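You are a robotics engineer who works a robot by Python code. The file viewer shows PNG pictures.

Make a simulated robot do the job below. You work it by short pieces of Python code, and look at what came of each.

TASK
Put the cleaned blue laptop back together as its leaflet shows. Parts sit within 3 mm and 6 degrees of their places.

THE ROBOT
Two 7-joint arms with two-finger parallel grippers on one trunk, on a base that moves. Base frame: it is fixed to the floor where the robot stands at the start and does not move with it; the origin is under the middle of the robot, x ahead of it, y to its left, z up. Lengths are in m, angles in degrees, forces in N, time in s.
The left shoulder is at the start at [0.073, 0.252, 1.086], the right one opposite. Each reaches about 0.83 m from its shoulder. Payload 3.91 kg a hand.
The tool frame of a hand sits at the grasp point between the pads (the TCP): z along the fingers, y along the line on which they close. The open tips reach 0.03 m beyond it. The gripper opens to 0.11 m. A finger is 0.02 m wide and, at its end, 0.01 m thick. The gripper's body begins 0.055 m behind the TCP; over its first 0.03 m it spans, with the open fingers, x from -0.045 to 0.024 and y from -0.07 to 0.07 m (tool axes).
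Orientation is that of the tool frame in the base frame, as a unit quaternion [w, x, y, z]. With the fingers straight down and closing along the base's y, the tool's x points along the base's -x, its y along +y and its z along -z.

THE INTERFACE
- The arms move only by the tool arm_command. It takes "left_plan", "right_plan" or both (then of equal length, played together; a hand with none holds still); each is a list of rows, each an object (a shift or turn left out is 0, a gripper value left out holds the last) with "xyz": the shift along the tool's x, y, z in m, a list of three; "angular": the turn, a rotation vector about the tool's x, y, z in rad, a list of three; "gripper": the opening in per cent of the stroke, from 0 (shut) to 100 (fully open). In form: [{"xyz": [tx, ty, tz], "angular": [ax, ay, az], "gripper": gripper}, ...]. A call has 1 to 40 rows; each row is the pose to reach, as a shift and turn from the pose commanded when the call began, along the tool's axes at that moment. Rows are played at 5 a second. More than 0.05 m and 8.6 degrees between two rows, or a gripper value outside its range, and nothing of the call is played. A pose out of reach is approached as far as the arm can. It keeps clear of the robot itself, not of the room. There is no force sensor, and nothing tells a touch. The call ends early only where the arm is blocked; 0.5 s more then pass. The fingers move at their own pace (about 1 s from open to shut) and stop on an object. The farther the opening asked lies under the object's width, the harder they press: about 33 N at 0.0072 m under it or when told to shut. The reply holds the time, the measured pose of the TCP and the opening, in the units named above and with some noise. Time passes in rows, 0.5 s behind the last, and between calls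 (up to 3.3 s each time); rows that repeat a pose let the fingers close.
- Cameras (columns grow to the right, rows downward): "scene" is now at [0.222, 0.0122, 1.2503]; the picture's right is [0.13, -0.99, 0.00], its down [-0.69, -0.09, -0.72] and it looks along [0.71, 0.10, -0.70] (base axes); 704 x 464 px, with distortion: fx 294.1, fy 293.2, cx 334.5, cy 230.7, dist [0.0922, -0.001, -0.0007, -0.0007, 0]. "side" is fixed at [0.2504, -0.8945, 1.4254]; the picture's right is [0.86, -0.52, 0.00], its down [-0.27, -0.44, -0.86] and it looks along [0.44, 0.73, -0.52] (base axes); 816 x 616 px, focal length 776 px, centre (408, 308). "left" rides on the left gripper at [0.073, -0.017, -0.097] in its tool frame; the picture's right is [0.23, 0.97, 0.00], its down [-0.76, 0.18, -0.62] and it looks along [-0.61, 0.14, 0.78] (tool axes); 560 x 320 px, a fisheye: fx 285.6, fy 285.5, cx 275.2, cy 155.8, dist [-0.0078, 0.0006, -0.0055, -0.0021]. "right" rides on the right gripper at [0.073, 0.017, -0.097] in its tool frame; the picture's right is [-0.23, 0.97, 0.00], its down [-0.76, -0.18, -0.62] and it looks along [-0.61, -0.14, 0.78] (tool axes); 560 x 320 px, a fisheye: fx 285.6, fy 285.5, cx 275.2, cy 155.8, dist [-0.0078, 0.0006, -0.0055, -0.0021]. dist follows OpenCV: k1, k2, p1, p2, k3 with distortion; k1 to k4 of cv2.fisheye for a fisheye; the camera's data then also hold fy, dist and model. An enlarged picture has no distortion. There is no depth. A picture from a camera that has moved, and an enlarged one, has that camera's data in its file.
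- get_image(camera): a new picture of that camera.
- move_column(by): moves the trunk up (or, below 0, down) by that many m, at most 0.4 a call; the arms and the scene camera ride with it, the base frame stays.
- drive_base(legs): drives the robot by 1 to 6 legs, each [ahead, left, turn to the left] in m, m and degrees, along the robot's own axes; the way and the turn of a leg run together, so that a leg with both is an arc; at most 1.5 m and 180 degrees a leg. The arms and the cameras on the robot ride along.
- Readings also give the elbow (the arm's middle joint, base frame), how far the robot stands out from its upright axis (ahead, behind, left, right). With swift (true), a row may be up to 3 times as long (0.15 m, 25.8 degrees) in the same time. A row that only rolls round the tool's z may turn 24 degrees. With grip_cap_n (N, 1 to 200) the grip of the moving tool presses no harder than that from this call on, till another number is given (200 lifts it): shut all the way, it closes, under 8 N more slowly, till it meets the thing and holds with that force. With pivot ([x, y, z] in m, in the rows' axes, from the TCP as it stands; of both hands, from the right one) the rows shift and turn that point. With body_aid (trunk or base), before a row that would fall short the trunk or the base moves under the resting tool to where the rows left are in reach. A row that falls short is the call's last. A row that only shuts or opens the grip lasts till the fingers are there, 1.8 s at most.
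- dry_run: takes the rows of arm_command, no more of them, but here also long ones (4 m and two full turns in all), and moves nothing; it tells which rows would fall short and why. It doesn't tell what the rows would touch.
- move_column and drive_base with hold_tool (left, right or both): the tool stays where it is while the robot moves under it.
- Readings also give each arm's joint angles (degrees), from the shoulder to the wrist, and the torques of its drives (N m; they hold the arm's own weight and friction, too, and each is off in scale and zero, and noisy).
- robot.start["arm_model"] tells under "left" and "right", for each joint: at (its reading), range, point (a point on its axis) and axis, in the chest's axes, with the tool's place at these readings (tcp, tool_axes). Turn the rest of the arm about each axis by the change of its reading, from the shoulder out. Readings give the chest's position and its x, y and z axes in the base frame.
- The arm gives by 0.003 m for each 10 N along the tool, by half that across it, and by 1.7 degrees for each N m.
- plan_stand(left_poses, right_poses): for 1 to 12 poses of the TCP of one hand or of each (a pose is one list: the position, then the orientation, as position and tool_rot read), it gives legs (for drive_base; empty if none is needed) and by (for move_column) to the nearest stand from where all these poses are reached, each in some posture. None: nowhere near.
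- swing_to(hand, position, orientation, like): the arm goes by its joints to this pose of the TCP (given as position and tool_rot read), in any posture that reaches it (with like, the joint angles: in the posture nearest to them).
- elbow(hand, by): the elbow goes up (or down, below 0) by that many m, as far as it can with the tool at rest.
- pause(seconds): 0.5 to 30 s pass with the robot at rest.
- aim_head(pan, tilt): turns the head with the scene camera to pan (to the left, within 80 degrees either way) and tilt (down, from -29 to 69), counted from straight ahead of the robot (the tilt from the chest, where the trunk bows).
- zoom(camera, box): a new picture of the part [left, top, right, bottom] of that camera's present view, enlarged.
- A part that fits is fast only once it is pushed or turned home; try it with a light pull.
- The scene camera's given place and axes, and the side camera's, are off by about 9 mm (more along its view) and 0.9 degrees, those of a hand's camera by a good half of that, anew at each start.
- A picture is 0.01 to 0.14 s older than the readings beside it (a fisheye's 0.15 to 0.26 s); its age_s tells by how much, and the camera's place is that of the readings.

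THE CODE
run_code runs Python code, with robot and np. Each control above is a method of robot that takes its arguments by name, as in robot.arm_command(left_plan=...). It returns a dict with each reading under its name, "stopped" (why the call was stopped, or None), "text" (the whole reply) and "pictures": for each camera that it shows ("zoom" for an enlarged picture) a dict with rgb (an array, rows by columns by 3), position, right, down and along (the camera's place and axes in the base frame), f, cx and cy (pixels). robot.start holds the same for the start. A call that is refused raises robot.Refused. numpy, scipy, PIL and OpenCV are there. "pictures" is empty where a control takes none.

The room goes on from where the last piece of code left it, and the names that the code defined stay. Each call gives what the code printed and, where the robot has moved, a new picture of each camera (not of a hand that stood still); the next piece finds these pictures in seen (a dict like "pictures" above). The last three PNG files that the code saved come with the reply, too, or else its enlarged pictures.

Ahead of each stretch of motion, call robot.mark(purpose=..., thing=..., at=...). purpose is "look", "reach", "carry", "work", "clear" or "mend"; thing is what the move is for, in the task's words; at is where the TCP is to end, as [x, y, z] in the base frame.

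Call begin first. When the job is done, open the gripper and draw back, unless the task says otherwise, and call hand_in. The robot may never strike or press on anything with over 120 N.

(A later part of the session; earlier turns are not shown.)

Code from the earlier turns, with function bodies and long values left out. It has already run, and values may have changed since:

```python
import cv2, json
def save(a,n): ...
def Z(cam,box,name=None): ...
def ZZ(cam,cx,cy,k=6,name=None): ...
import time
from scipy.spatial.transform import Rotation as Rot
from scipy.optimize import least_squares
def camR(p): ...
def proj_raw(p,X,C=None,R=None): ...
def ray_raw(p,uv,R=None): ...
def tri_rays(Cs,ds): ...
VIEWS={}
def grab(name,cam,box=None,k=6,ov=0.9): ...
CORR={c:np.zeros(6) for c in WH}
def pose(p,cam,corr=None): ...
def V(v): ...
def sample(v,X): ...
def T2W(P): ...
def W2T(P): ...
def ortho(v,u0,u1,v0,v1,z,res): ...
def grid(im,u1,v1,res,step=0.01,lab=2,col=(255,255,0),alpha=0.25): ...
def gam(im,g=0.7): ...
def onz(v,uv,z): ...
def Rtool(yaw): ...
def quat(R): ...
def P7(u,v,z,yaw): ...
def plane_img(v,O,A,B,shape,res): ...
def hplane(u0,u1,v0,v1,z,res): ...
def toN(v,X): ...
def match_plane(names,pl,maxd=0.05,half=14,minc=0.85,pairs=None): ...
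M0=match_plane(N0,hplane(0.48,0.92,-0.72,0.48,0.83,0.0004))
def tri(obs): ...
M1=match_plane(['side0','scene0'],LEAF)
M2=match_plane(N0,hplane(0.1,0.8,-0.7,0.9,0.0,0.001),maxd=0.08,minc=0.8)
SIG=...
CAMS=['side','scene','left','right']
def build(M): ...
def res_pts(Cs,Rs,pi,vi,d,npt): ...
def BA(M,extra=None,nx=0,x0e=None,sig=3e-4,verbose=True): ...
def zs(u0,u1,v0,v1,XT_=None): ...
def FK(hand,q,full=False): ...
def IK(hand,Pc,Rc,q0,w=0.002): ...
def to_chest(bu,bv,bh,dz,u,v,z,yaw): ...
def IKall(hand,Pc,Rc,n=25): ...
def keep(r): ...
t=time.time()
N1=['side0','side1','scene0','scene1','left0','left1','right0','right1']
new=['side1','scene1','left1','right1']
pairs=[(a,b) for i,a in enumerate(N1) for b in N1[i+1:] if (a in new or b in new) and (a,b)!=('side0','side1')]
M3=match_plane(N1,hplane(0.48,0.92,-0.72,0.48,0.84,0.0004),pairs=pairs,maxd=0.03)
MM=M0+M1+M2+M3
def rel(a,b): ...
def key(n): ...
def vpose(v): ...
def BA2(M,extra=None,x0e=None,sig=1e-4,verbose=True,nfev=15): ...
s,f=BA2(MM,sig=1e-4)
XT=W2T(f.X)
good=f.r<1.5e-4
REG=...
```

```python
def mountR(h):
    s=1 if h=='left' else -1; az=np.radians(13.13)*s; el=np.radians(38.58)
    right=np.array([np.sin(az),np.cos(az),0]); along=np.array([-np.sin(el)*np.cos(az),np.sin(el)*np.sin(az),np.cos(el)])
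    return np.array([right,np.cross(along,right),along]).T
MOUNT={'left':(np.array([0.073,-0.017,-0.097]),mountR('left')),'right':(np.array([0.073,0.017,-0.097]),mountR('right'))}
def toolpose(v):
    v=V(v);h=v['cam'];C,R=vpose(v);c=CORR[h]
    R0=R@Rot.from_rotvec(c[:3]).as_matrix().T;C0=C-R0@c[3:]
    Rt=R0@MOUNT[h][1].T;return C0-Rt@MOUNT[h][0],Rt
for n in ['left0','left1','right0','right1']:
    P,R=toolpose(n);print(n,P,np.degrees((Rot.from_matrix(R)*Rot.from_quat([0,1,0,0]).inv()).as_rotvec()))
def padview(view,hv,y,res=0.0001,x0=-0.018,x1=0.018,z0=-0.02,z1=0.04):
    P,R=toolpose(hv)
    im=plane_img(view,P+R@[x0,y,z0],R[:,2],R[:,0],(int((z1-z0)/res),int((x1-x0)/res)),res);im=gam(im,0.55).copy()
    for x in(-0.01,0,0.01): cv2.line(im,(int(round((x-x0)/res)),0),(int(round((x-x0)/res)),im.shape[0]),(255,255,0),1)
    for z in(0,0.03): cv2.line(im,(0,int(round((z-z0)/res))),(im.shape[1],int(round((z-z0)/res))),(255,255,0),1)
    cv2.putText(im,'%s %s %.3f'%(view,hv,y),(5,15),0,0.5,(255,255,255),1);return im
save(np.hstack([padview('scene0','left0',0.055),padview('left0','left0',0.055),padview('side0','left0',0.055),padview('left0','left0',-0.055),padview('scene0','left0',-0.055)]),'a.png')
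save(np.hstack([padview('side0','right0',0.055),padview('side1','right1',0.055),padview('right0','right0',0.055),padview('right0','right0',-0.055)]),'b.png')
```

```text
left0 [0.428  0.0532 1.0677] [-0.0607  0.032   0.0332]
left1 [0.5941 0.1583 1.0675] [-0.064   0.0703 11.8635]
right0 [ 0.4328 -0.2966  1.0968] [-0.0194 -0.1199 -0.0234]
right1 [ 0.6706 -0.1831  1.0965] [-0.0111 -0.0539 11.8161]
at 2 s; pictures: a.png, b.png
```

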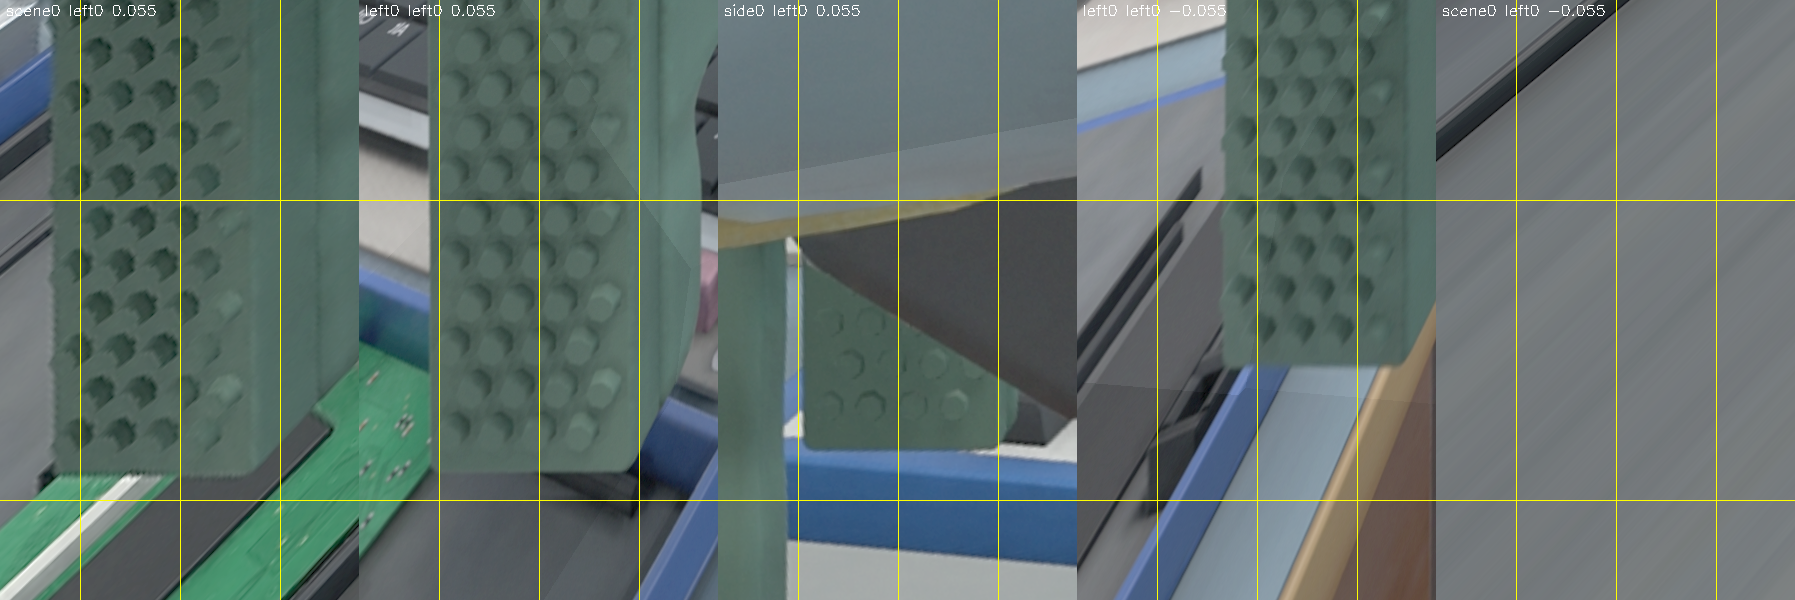

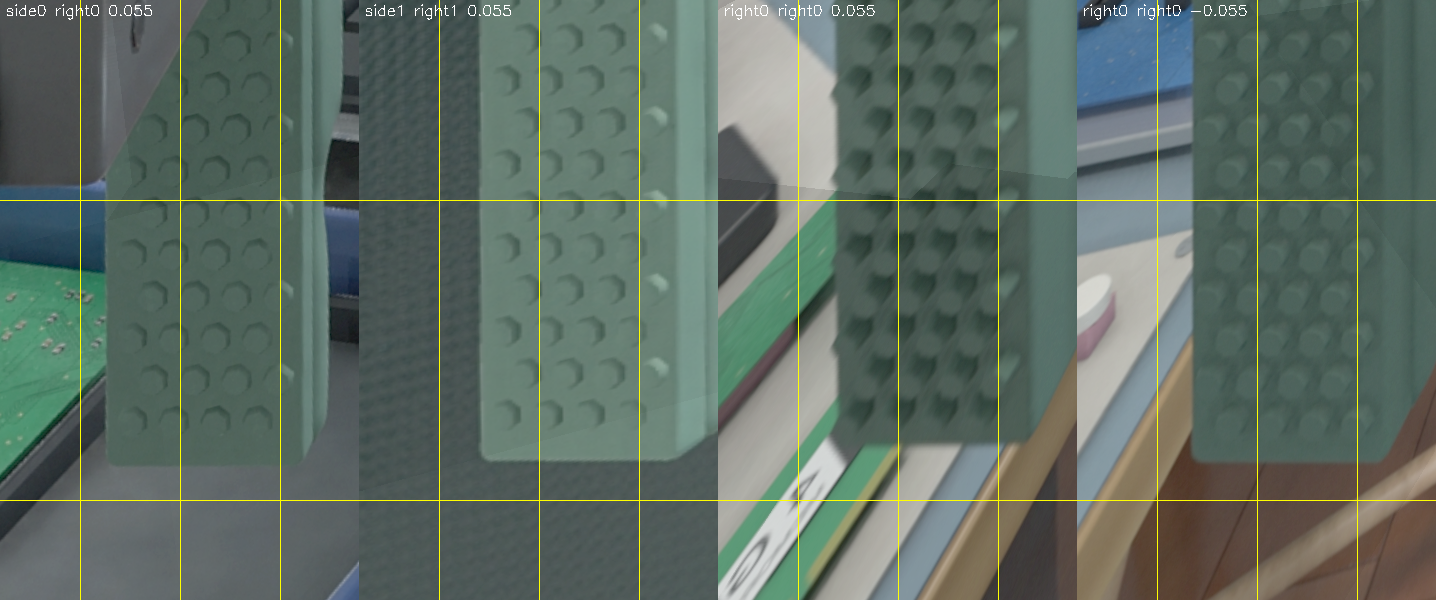

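```python
FO=[]
def addF(view,hv,y,c1,c2,row):
    P,R=toolpose(hv)
    for c,sx in((c1,-1),(c2,1)):
        X=P+R@[-0.018+c*1e-4,y,-0.02+row*1e-4];FO.append((view,hv,np.sign(y),sx,toN(view,X)))
addF('scene0','left0',.055,54,252,474);addF('left0','left0',.055,73,271,471);addF('side0','left0',.055,86,282,450);addF('left0','left0',-.055,149,329,366)
addF('side0','right0',.055,107,303,465);addF('side1','right1',.055,122,319,461);addF('right0','right0',.055,119,310,443);addF('right0','right0',-.055,116,311,463)
FLOOR=np.where(good&(XT[:,2]<0.2))[0]
KB=np.where(good&(XT[:,1]>.17)&(XT[:,1]<.28)&(abs(XT[:,2]-.8521)<.0004))[0]
BAT=np.where(good&(XT[:,1]>-.44)&(XT[:,1]<-.33)&(XT[:,0]>.63)&(XT[:,0]<.69)&(abs(XT[:,2]-.8461)<.0003))[0]
def ex(x,X):
    out=[(x[0]-0.03)/0.0015,(x[1]-0.01)/0.0005,(x[2]-0.055)/0.0005]
    for view,hv,sy,sx,d in FO:
        P,R=toolpose(hv);Xp=P+R@[sx*x[1],sy*x[2],x[0]];C,Rc=vpose(V(view));out+=list(np.cross(Xp-C,Rc@d)/0.0003)
    out.append(np.median(X[FLOOR,2])/0.004)
    return np.array(out)
s,f=BA2(MM,ex,np.array([0.03,0.01,0.055]),sig=1e-4);print(s.x[-3:],ex(s.x[-3:],f.X).round(1))
XT=W2T(f.X);good=f.r<1.5e-4
for n,b in REG.items(): print(n,zs(*b))
print('floor',XT[good&(XT[:,2]<0.2)])
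for I in (KB,BAT):
    print(np.linalg.lstsq(np.c_[XT[I,:2],np.ones(len(I))],XT[I,2],rcond=None)[0])
save(np.hstack([padview('scene0','left0',0.055),padview('left0','left0',0.055),padview('side0','left0',0.055),padview('left0','left0',-0.055),padview('side0','right0',0.055),padview('right0','right0',0.055)]),'a.png')
```

```text
median err mrad 0.0360716746285182 inliers 0.899581589958159
side [ 0.14  0.09 -0.59] [-2.2 -5.  -8.8] sd [1.4 1.7 1.6]
scene [ 0.61 -0.09  0.2 ] [ 5.4 -2.9 -7.5] sd [0.8 1.1 1.1]
left [ 0.36  0.15 -0.51] [2.2 0.4 8. ] sd [0.3 0.8 1. ]
right [-0.34  0.16  0.12] [ 4.3 -0.9  4.2] sd [0.3 0.8 1. ]
  left0 [-0.06 -0.07  0.02] [ 0.2 -1.1  0.8]
  left1 [ 0.03  0.07 -0.03] [ 0.6 -0.   0.1]
  right0 [-0.02 -0.02 -0.01] [-0.7 -0.2 -0.8]
  right1 [0.04 0.03 0.02] [ 0.1  1.4 -0.2]
  scene0 [ 0.   -0.01  0.  ] [ 0.1 -0.1  0.1]
  scene1 [-0.    0.01 -0.01] [-0.1 -0.   0. ]
[0.0286 0.0098 0.0558] [-0.9 -0.4  1.6  0.3 -0.9 -0.1  0.1 -0.9 -0.3 -0.   0.4  0.2 -0.2 -0.  -0.1 -0.  -0.  -0.  -0.1  0.   0.1 -0.1  0.6 -0.3 -0.3  0.1 -0.2 -0.4 -0.2 -0.6 -0.5
 -0.1 -0.4  0.2  0.7  1.6  0.   0.9  2.  -0.2 -1.  -0.4 -0.5 -1.2 -0.6  0.1  0.   0.1 -0.   0.3 -0.2 -0.5]
pcbF (24, array([0.8307, 0.8312, 0.8317]))
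pcbL (6, array([0.831 , 0.8313, 0.8317]))
dvd (591, array([0.8528, 0.8529, 0.8529]))
bat (688, array([0.8432, 0.8432, 0.8433]))
ram1 (51, array([0.8369, 0.837 , 0.8372]))
ram2 (69, array([0.8369, 0.8371, 0.8372]))
hdd (34, array([0.8479, 0.848 , 0.8481]))
card (87, array([0.8401, 0.8402, 0.8404]))
kbN (290, array([0.8464, 0.8471, 0.8472]))
kbF (159, array([0.8469, 0.8471, 0.8473]))
wlan (21, array([0.8294, 0.8295, 0.8298]))
spk (35, array([0.8368, 0.8374, 0.8375]))
fan (13, array([0.8406, 0.8406, 0.8406]))
floor [[ 0.6994  0.8467 -0.0016]
 [ 0.3954  0.8304 -0.001 ]
 [ 0.4096  0.8147 -0.0018]
 [ 0.5989  0.8115 -0.0018]
 [ 0.7074  0.2935 -0.0089]]
[ 0.     -0.002   0.8475]
[ 0.0005 -0.0019  0.8422]
at 2 s; pictures: none, as the robot has not moved
```

```python
def slope(X,I):
    P=W2T(X[I]);return np.linalg.lstsq(np.c_[P[:,:2],np.ones(len(I))],P[:,2],rcond=None)[0]
DVD=np.where(good&(XT[:,1]>-.4)&(XT[:,1]<-.3)&(XT[:,0]>.7)&(XT[:,0]<.82)&(abs(XT[:,2]-.8529)<.0003))[0]
def ex2(x,X): return np.r_[ex(x,X),slope(X,KB)[0]/0.0003,slope(X,BAT)[1]/0.0005,slope(X,DVD)[:2]/0.0005]
s,f=BA2(MM,ex2,np.array([0.029,0.01,0.0555]),sig=1e-4);print(s.x[-3:],ex2(s.x[-3:],f.X).round(1))
XT=W2T(f.X);good=f.r<1.5e-4
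for n,b in REG.items(): print(n,zs(*b))
for I in (KB,BAT,DVD): print(slope(f.X,I))
def OG(n,u0,u1,v0,v1,z,res,g=0.55,step=0.01,lab=1,alpha=0.18):
    im=grid(gam(ortho(n,u0,u1,v0,v1,z,res),g),u1,v1,res,step,lab,alpha=alpha);cv2.putText(im,'%s z=%.4f'%(n,z),(40,im.shape[0]-8),0,0.5,(255,255,255),1,cv2.LINE_AA);return im
save(OG('scene1',0.51,0.83,-0.27,0.14,0.8315,0.00025,lab=2),'a.png')
save(OG('side1',0.51,0.83,-0.27,0.14,0.8315,0.00025,lab=2),'b.png')
save(OG('left1',0.51,0.83,-0.27,0.14,0.8315,0.00025,lab=2),'c.png')
```

```text
median err mrad 0.03614190990285028 inliers 0.9000738370662072
side [ 0.2   0.04 -0.55] [-1.5 -3.7 -8.7] sd [1.1 1.1 1.5]
scene [ 0.61 -0.16  0.25] [ 5.7 -2.9 -7.7] sd [0.7 1.  1.1]
left [ 0.35  0.23 -0.47] [2.  0.3 8.1] sd [0.2 0.7 1. ]
right [-0.3   0.23  0.16] [ 4.  -0.9  4.3] sd [0.2 0.7 1. ]
  left0 [-0.06 -0.06  0.02] [ 0.1 -1.   1. ]
  left1 [ 0.04  0.06 -0.03] [0.5 0.1 0.4]
  right0 [-0.02 -0.01 -0.02] [-0.7 -0.3 -1.1]
  right1 [0.04 0.03 0.02] [ 0.1  1.4 -0.4]
  scene0 [ 0.   -0.01  0.  ] [ 0.1 -0.1  0. ]
  scene1 [ 0.   -0.   -0.01] [-0.1  0.   0. ]
[0.0287 0.0098 0.0558] [-0.9 -0.4  1.6  0.4 -1.  -0.1  0.2 -1.  -0.3  0.   0.3  0.2 -0.2 -0.1 -0.1  0.1 -0.  -0.1 -0.   0.   0.1 -0.1  0.8 -0.4 -0.4  0.2 -0.3 -0.4 -0.3 -0.7 -0.6
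 -0.1 -0.5  0.2  0.7  1.6  0.   0.9  2.  -0.3 -1.  -0.5 -0.5 -1.2 -0.6  0.2  0.2  0.1  0.1  0.3 -0.2 -0.2 -0.1 -0.8  0.2  0.5]
pcbF (24, array([0.8307, 0.8311, 0.8317]))
pcbL (7, array([0.831 , 0.8313, 0.8319]))
dvd (591, array([0.8523, 0.8524, 0.8524]))
bat (687, array([0.8426, 0.8427, 0.8428]))
ram1 (51, array([0.8365, 0.8366, 0.8367]))
ram2 (69, array([0.8364, 0.8366, 0.8367]))
hdd (35, array([0.8471, 0.8472, 0.8473]))
card (87, array([0.8397, 0.8398, 0.84  ]))
kbN (289, array([0.8467, 0.8475, 0.8476]))
kbF (159, array([0.8473, 0.8475, 0.8476]))
wlan (21, array([0.8286, 0.8287, 0.829 ]))
spk (35, array([0.8361, 0.8367, 0.8369]))
fan (13, array([0.8396, 0.8397, 0.8397]))
[-0.     -0.0004  0.8476]
[ 0.0004 -0.0004  0.8423]
[0.0001 0.0002 0.8524]
at 2 s; pictures: a.png, b.png, c.png
```

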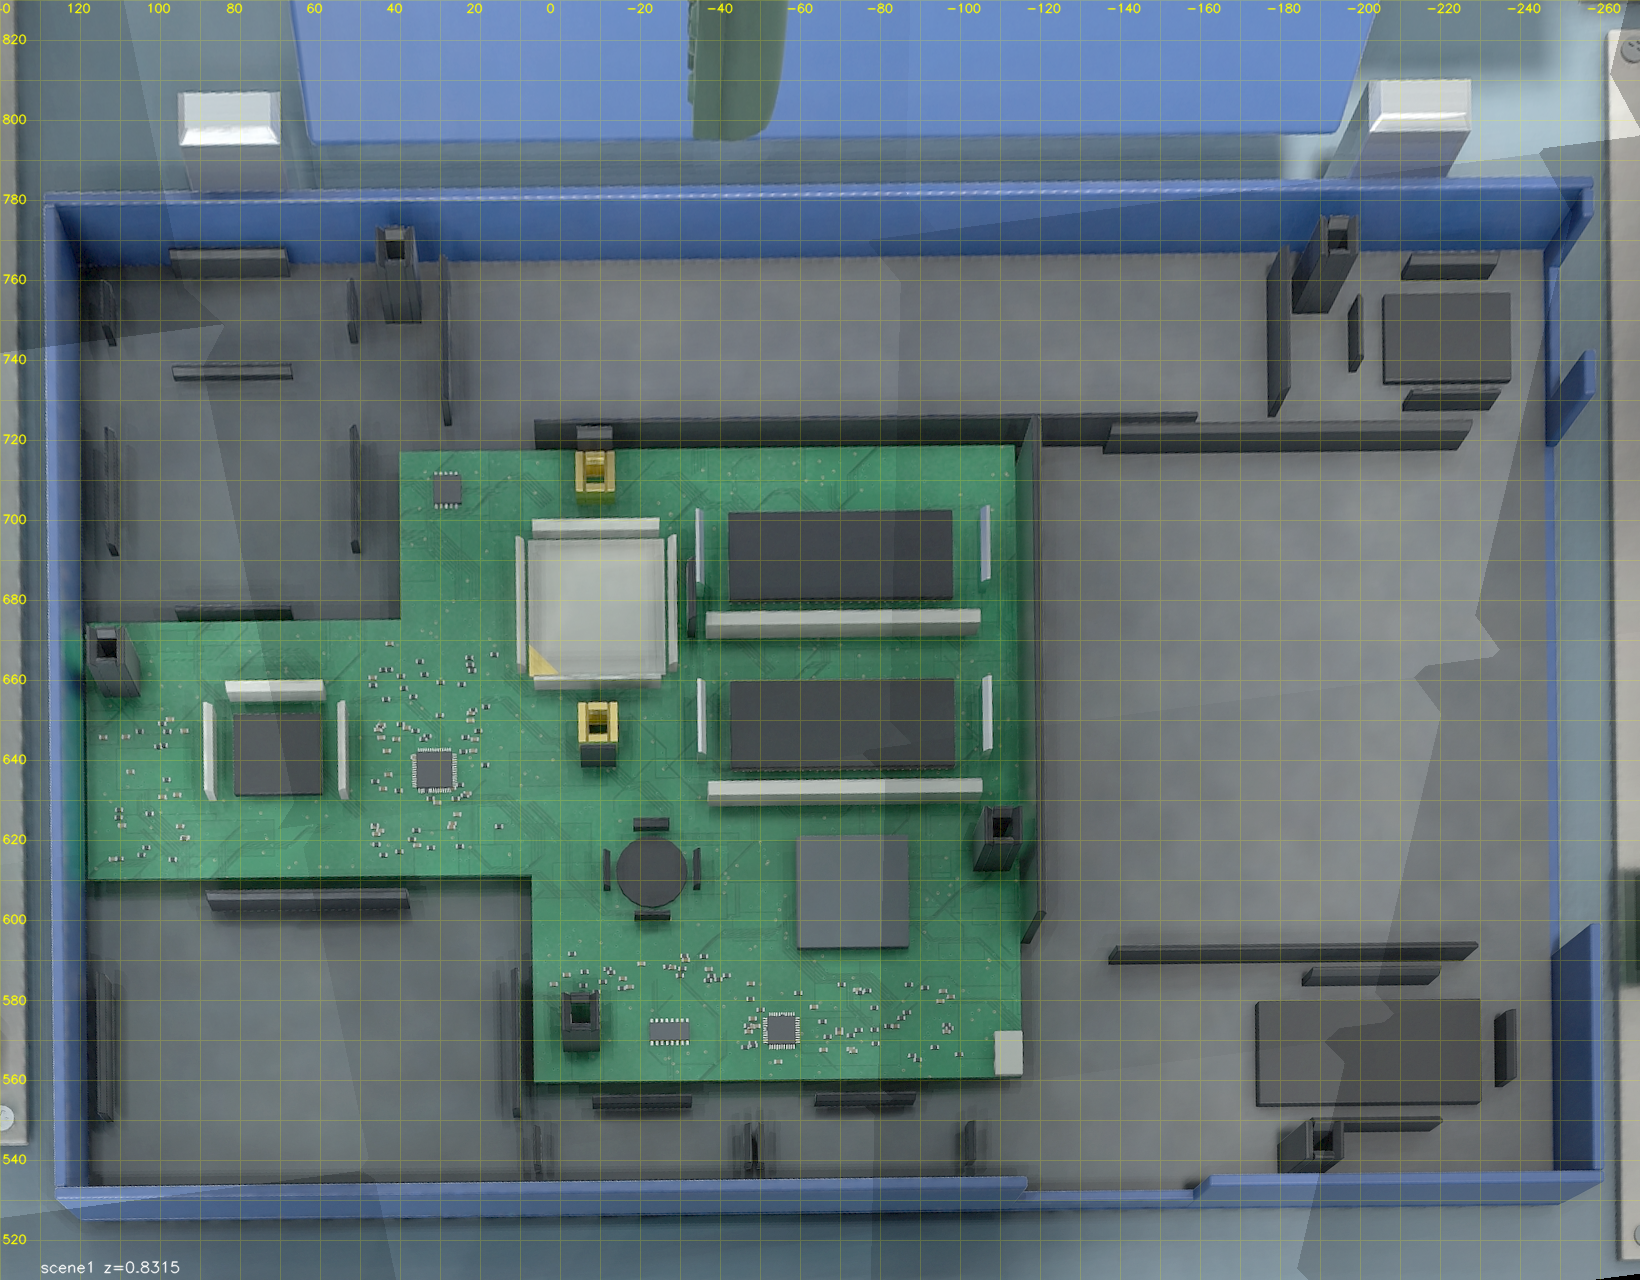

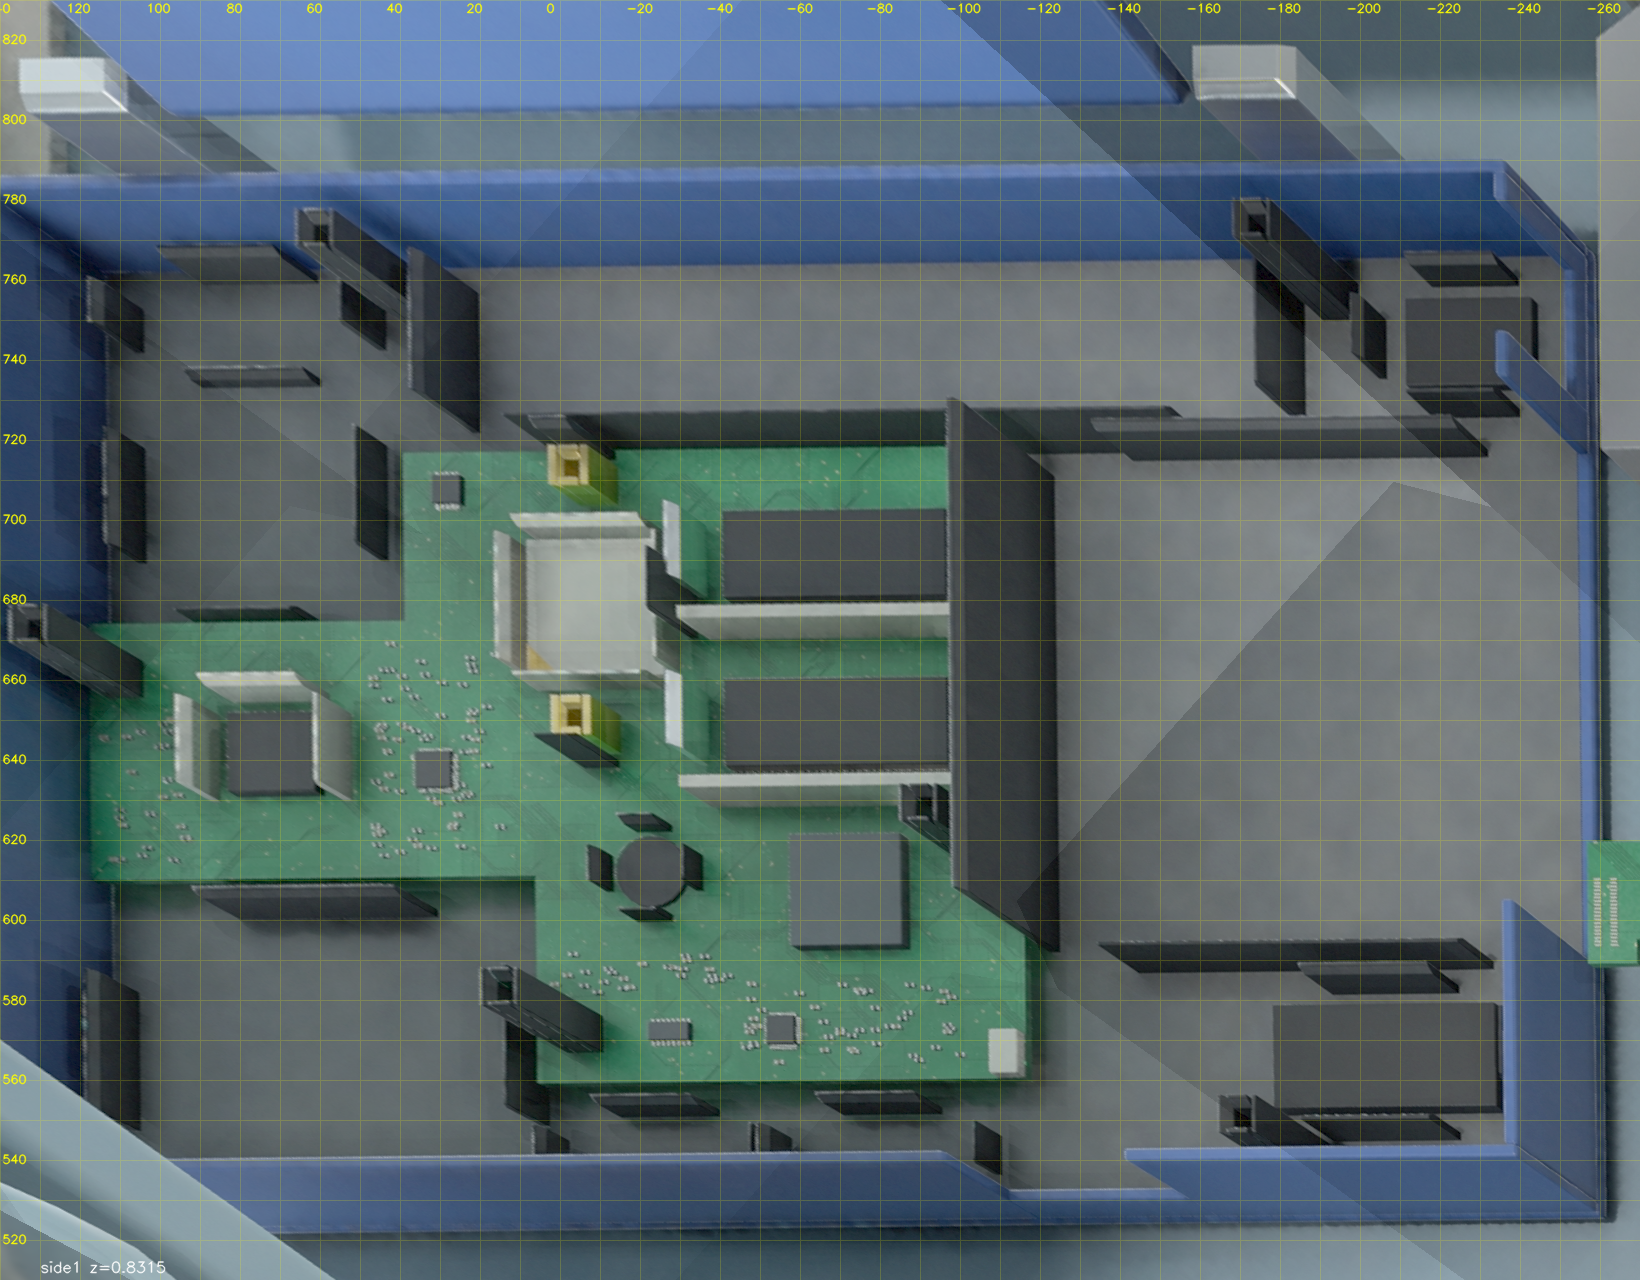

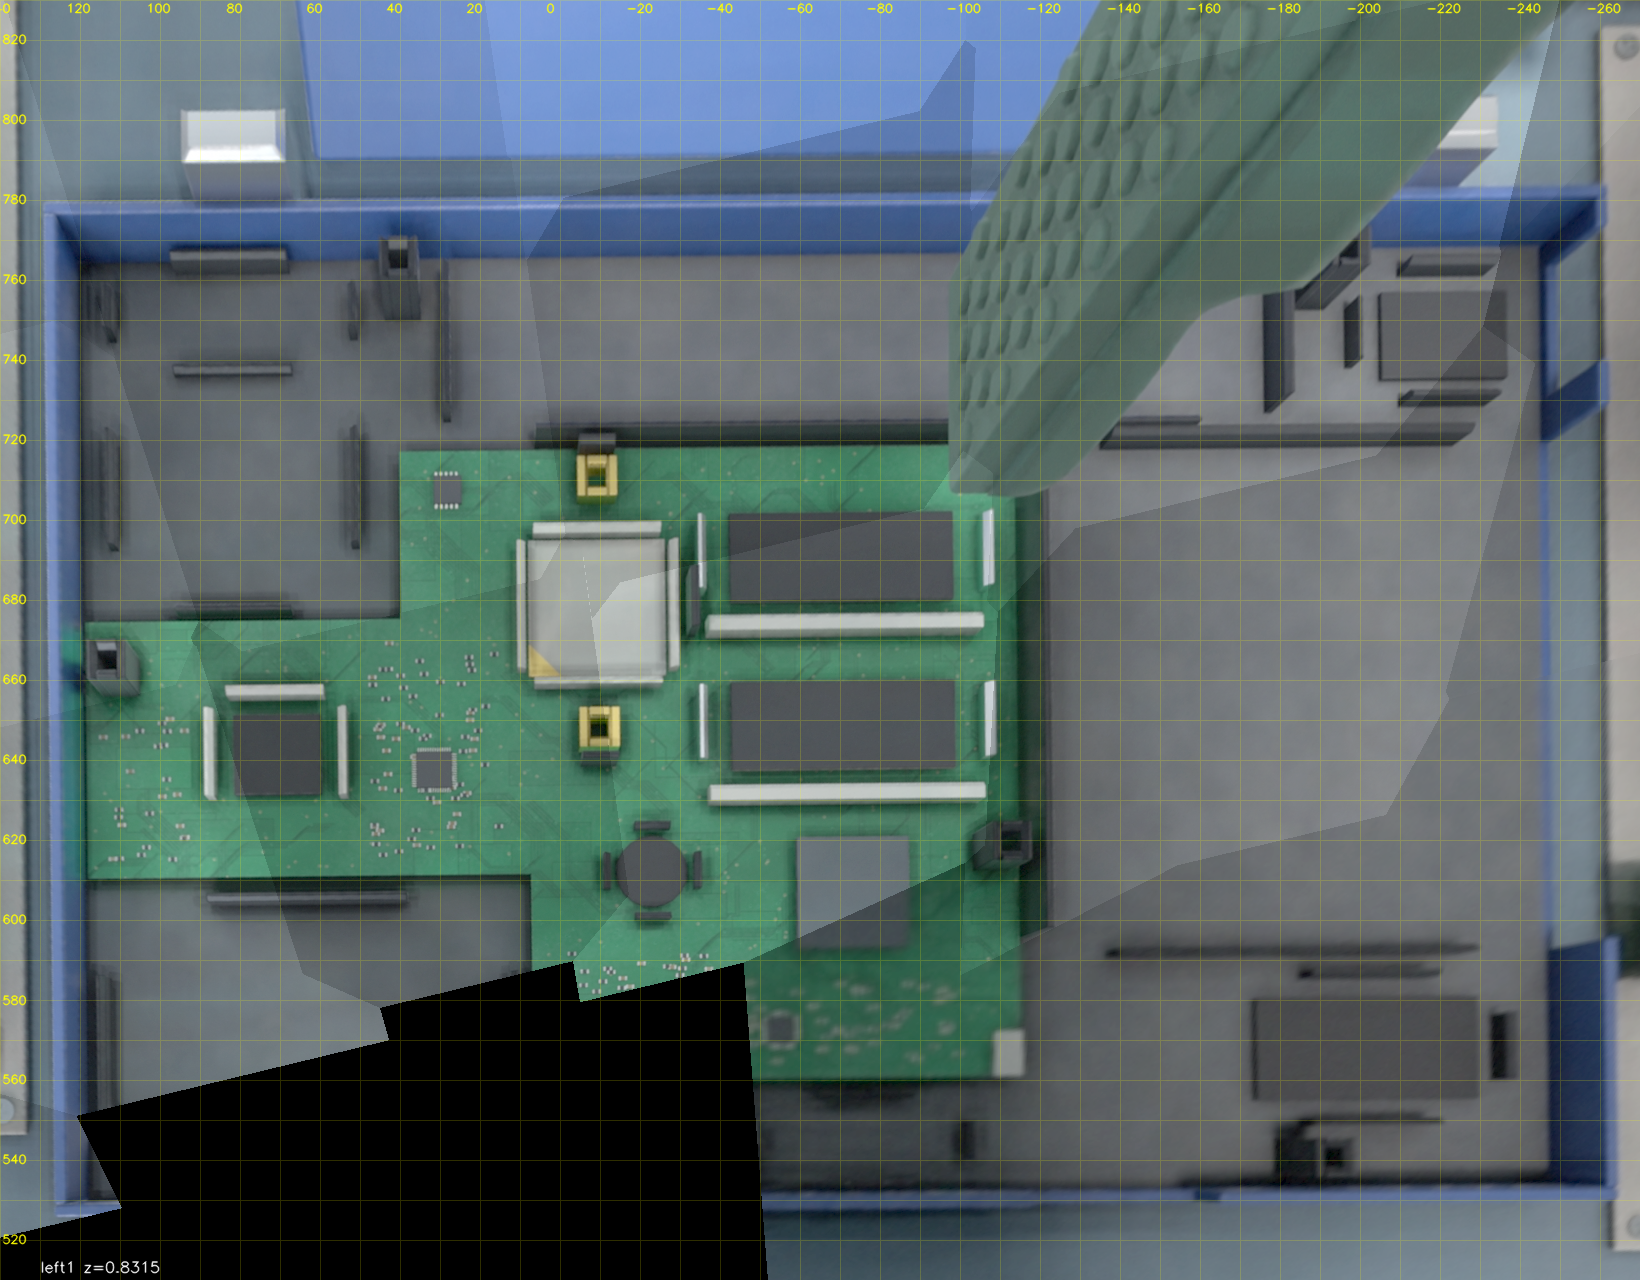

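```python
for n,v in VIEWS.items(): v['fix']=vpose(v)
SIDEFIX=VIEWS['side0']['fix']
def best_angle(n,u0,u1,v0,v1,z,res=0.00025,rng_=np.arange(-2,2.01,0.05),axis='both'):
    g=cv2.cvtColor(ortho(n,u0,u1,v0,v1,z,res),cv2.COLOR_RGB2GRAY).astype(np.float32);g=np.sqrt(g);H,W=g.shape;sc=[]
    gy=cv2.Sobel(g,-1,0,1);gx=cv2.Sobel(g,-1,1,0);ii,jj=np.mgrid[0:H,0:W];ii=ii-H/2;jj=jj-W/2
    for a in np.radians(rng_):
        s_=0
        for G,t in (((gy,ii*np.cos(a)+jj*np.sin(a)),) if axis!='v' else ())+(((gx,jj*np.cos(a)-ii*np.sin(a)),) if axis!='h' else ()):
            t=(t+2000).ravel();i=np.floor(t).astype(int);w=t-i
            h=np.bincount(i,G.ravel()*(1-w),4200)+np.bincount(i+1,G.ravel()*w,4200);s_+=(cv2.GaussianBlur(h,(1,7),1.0)**2).sum()
        sc.append(s_)
    return rng_[int(np.argmax(sc))]
print([round(best_angle(n,0.52,0.79,-0.26,0.13,0.8315),2) for n in ['scene1','side1','left0','scene0']])
print([round(best_angle(n,0.51,0.70,-0.68,-0.26,0.8315),2) for n in ['side1','scene0','right0']])
```

```text
[np.float64(0.65), np.float64(0.6), np.float64(0.7), np.float64(0.65)]
[np.float64(0.6), np.float64(0.65), np.float64(0.7)]
at 2 s; pictures: none, as the robot has not moved
```

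```python
TH=np.radians(12.55)
print([round(best_angle(n,0.52,0.79,-0.26,0.13,0.8315),2) for n in ['scene1','side1','left0','scene0']])
XT=W2T(f.X)
for n in ['side0','scene0','scene1','left0','left1','right0','right1']: print(n,W2T(vpose(V(n))[0]))
save(OG('scene0',0.50,0.86,-0.71,-0.26,0.837,0.00025,lab=2),'a.png')
save(OG('side1',0.50,0.86,-0.71,-0.26,0.837,0.00025,lab=2),'b.png')
save(OG('right1',0.50,0.86,-0.71,-0.26,0.837,0.00025,lab=2),'c.png')
```

```text
[np.float64(0.0), np.float64(0.0), np.float64(0.0), np.float64(0.0)]
side0 [ 0.0451 -0.9305  1.4331]
scene0 [ 0.2155 -0.0419  1.2578]
scene1 [ 0.4042 -0.0187  1.2579]
left0 [ 0.3595 -0.0406  1.1594]
left1 [0.5465 0.0124 1.1591]
right0 [ 0.2934 -0.3481  1.1891]
right1 [ 0.545  -0.3021  1.1888]
at 2 s; pictures: a.png, b.png, c.png
```

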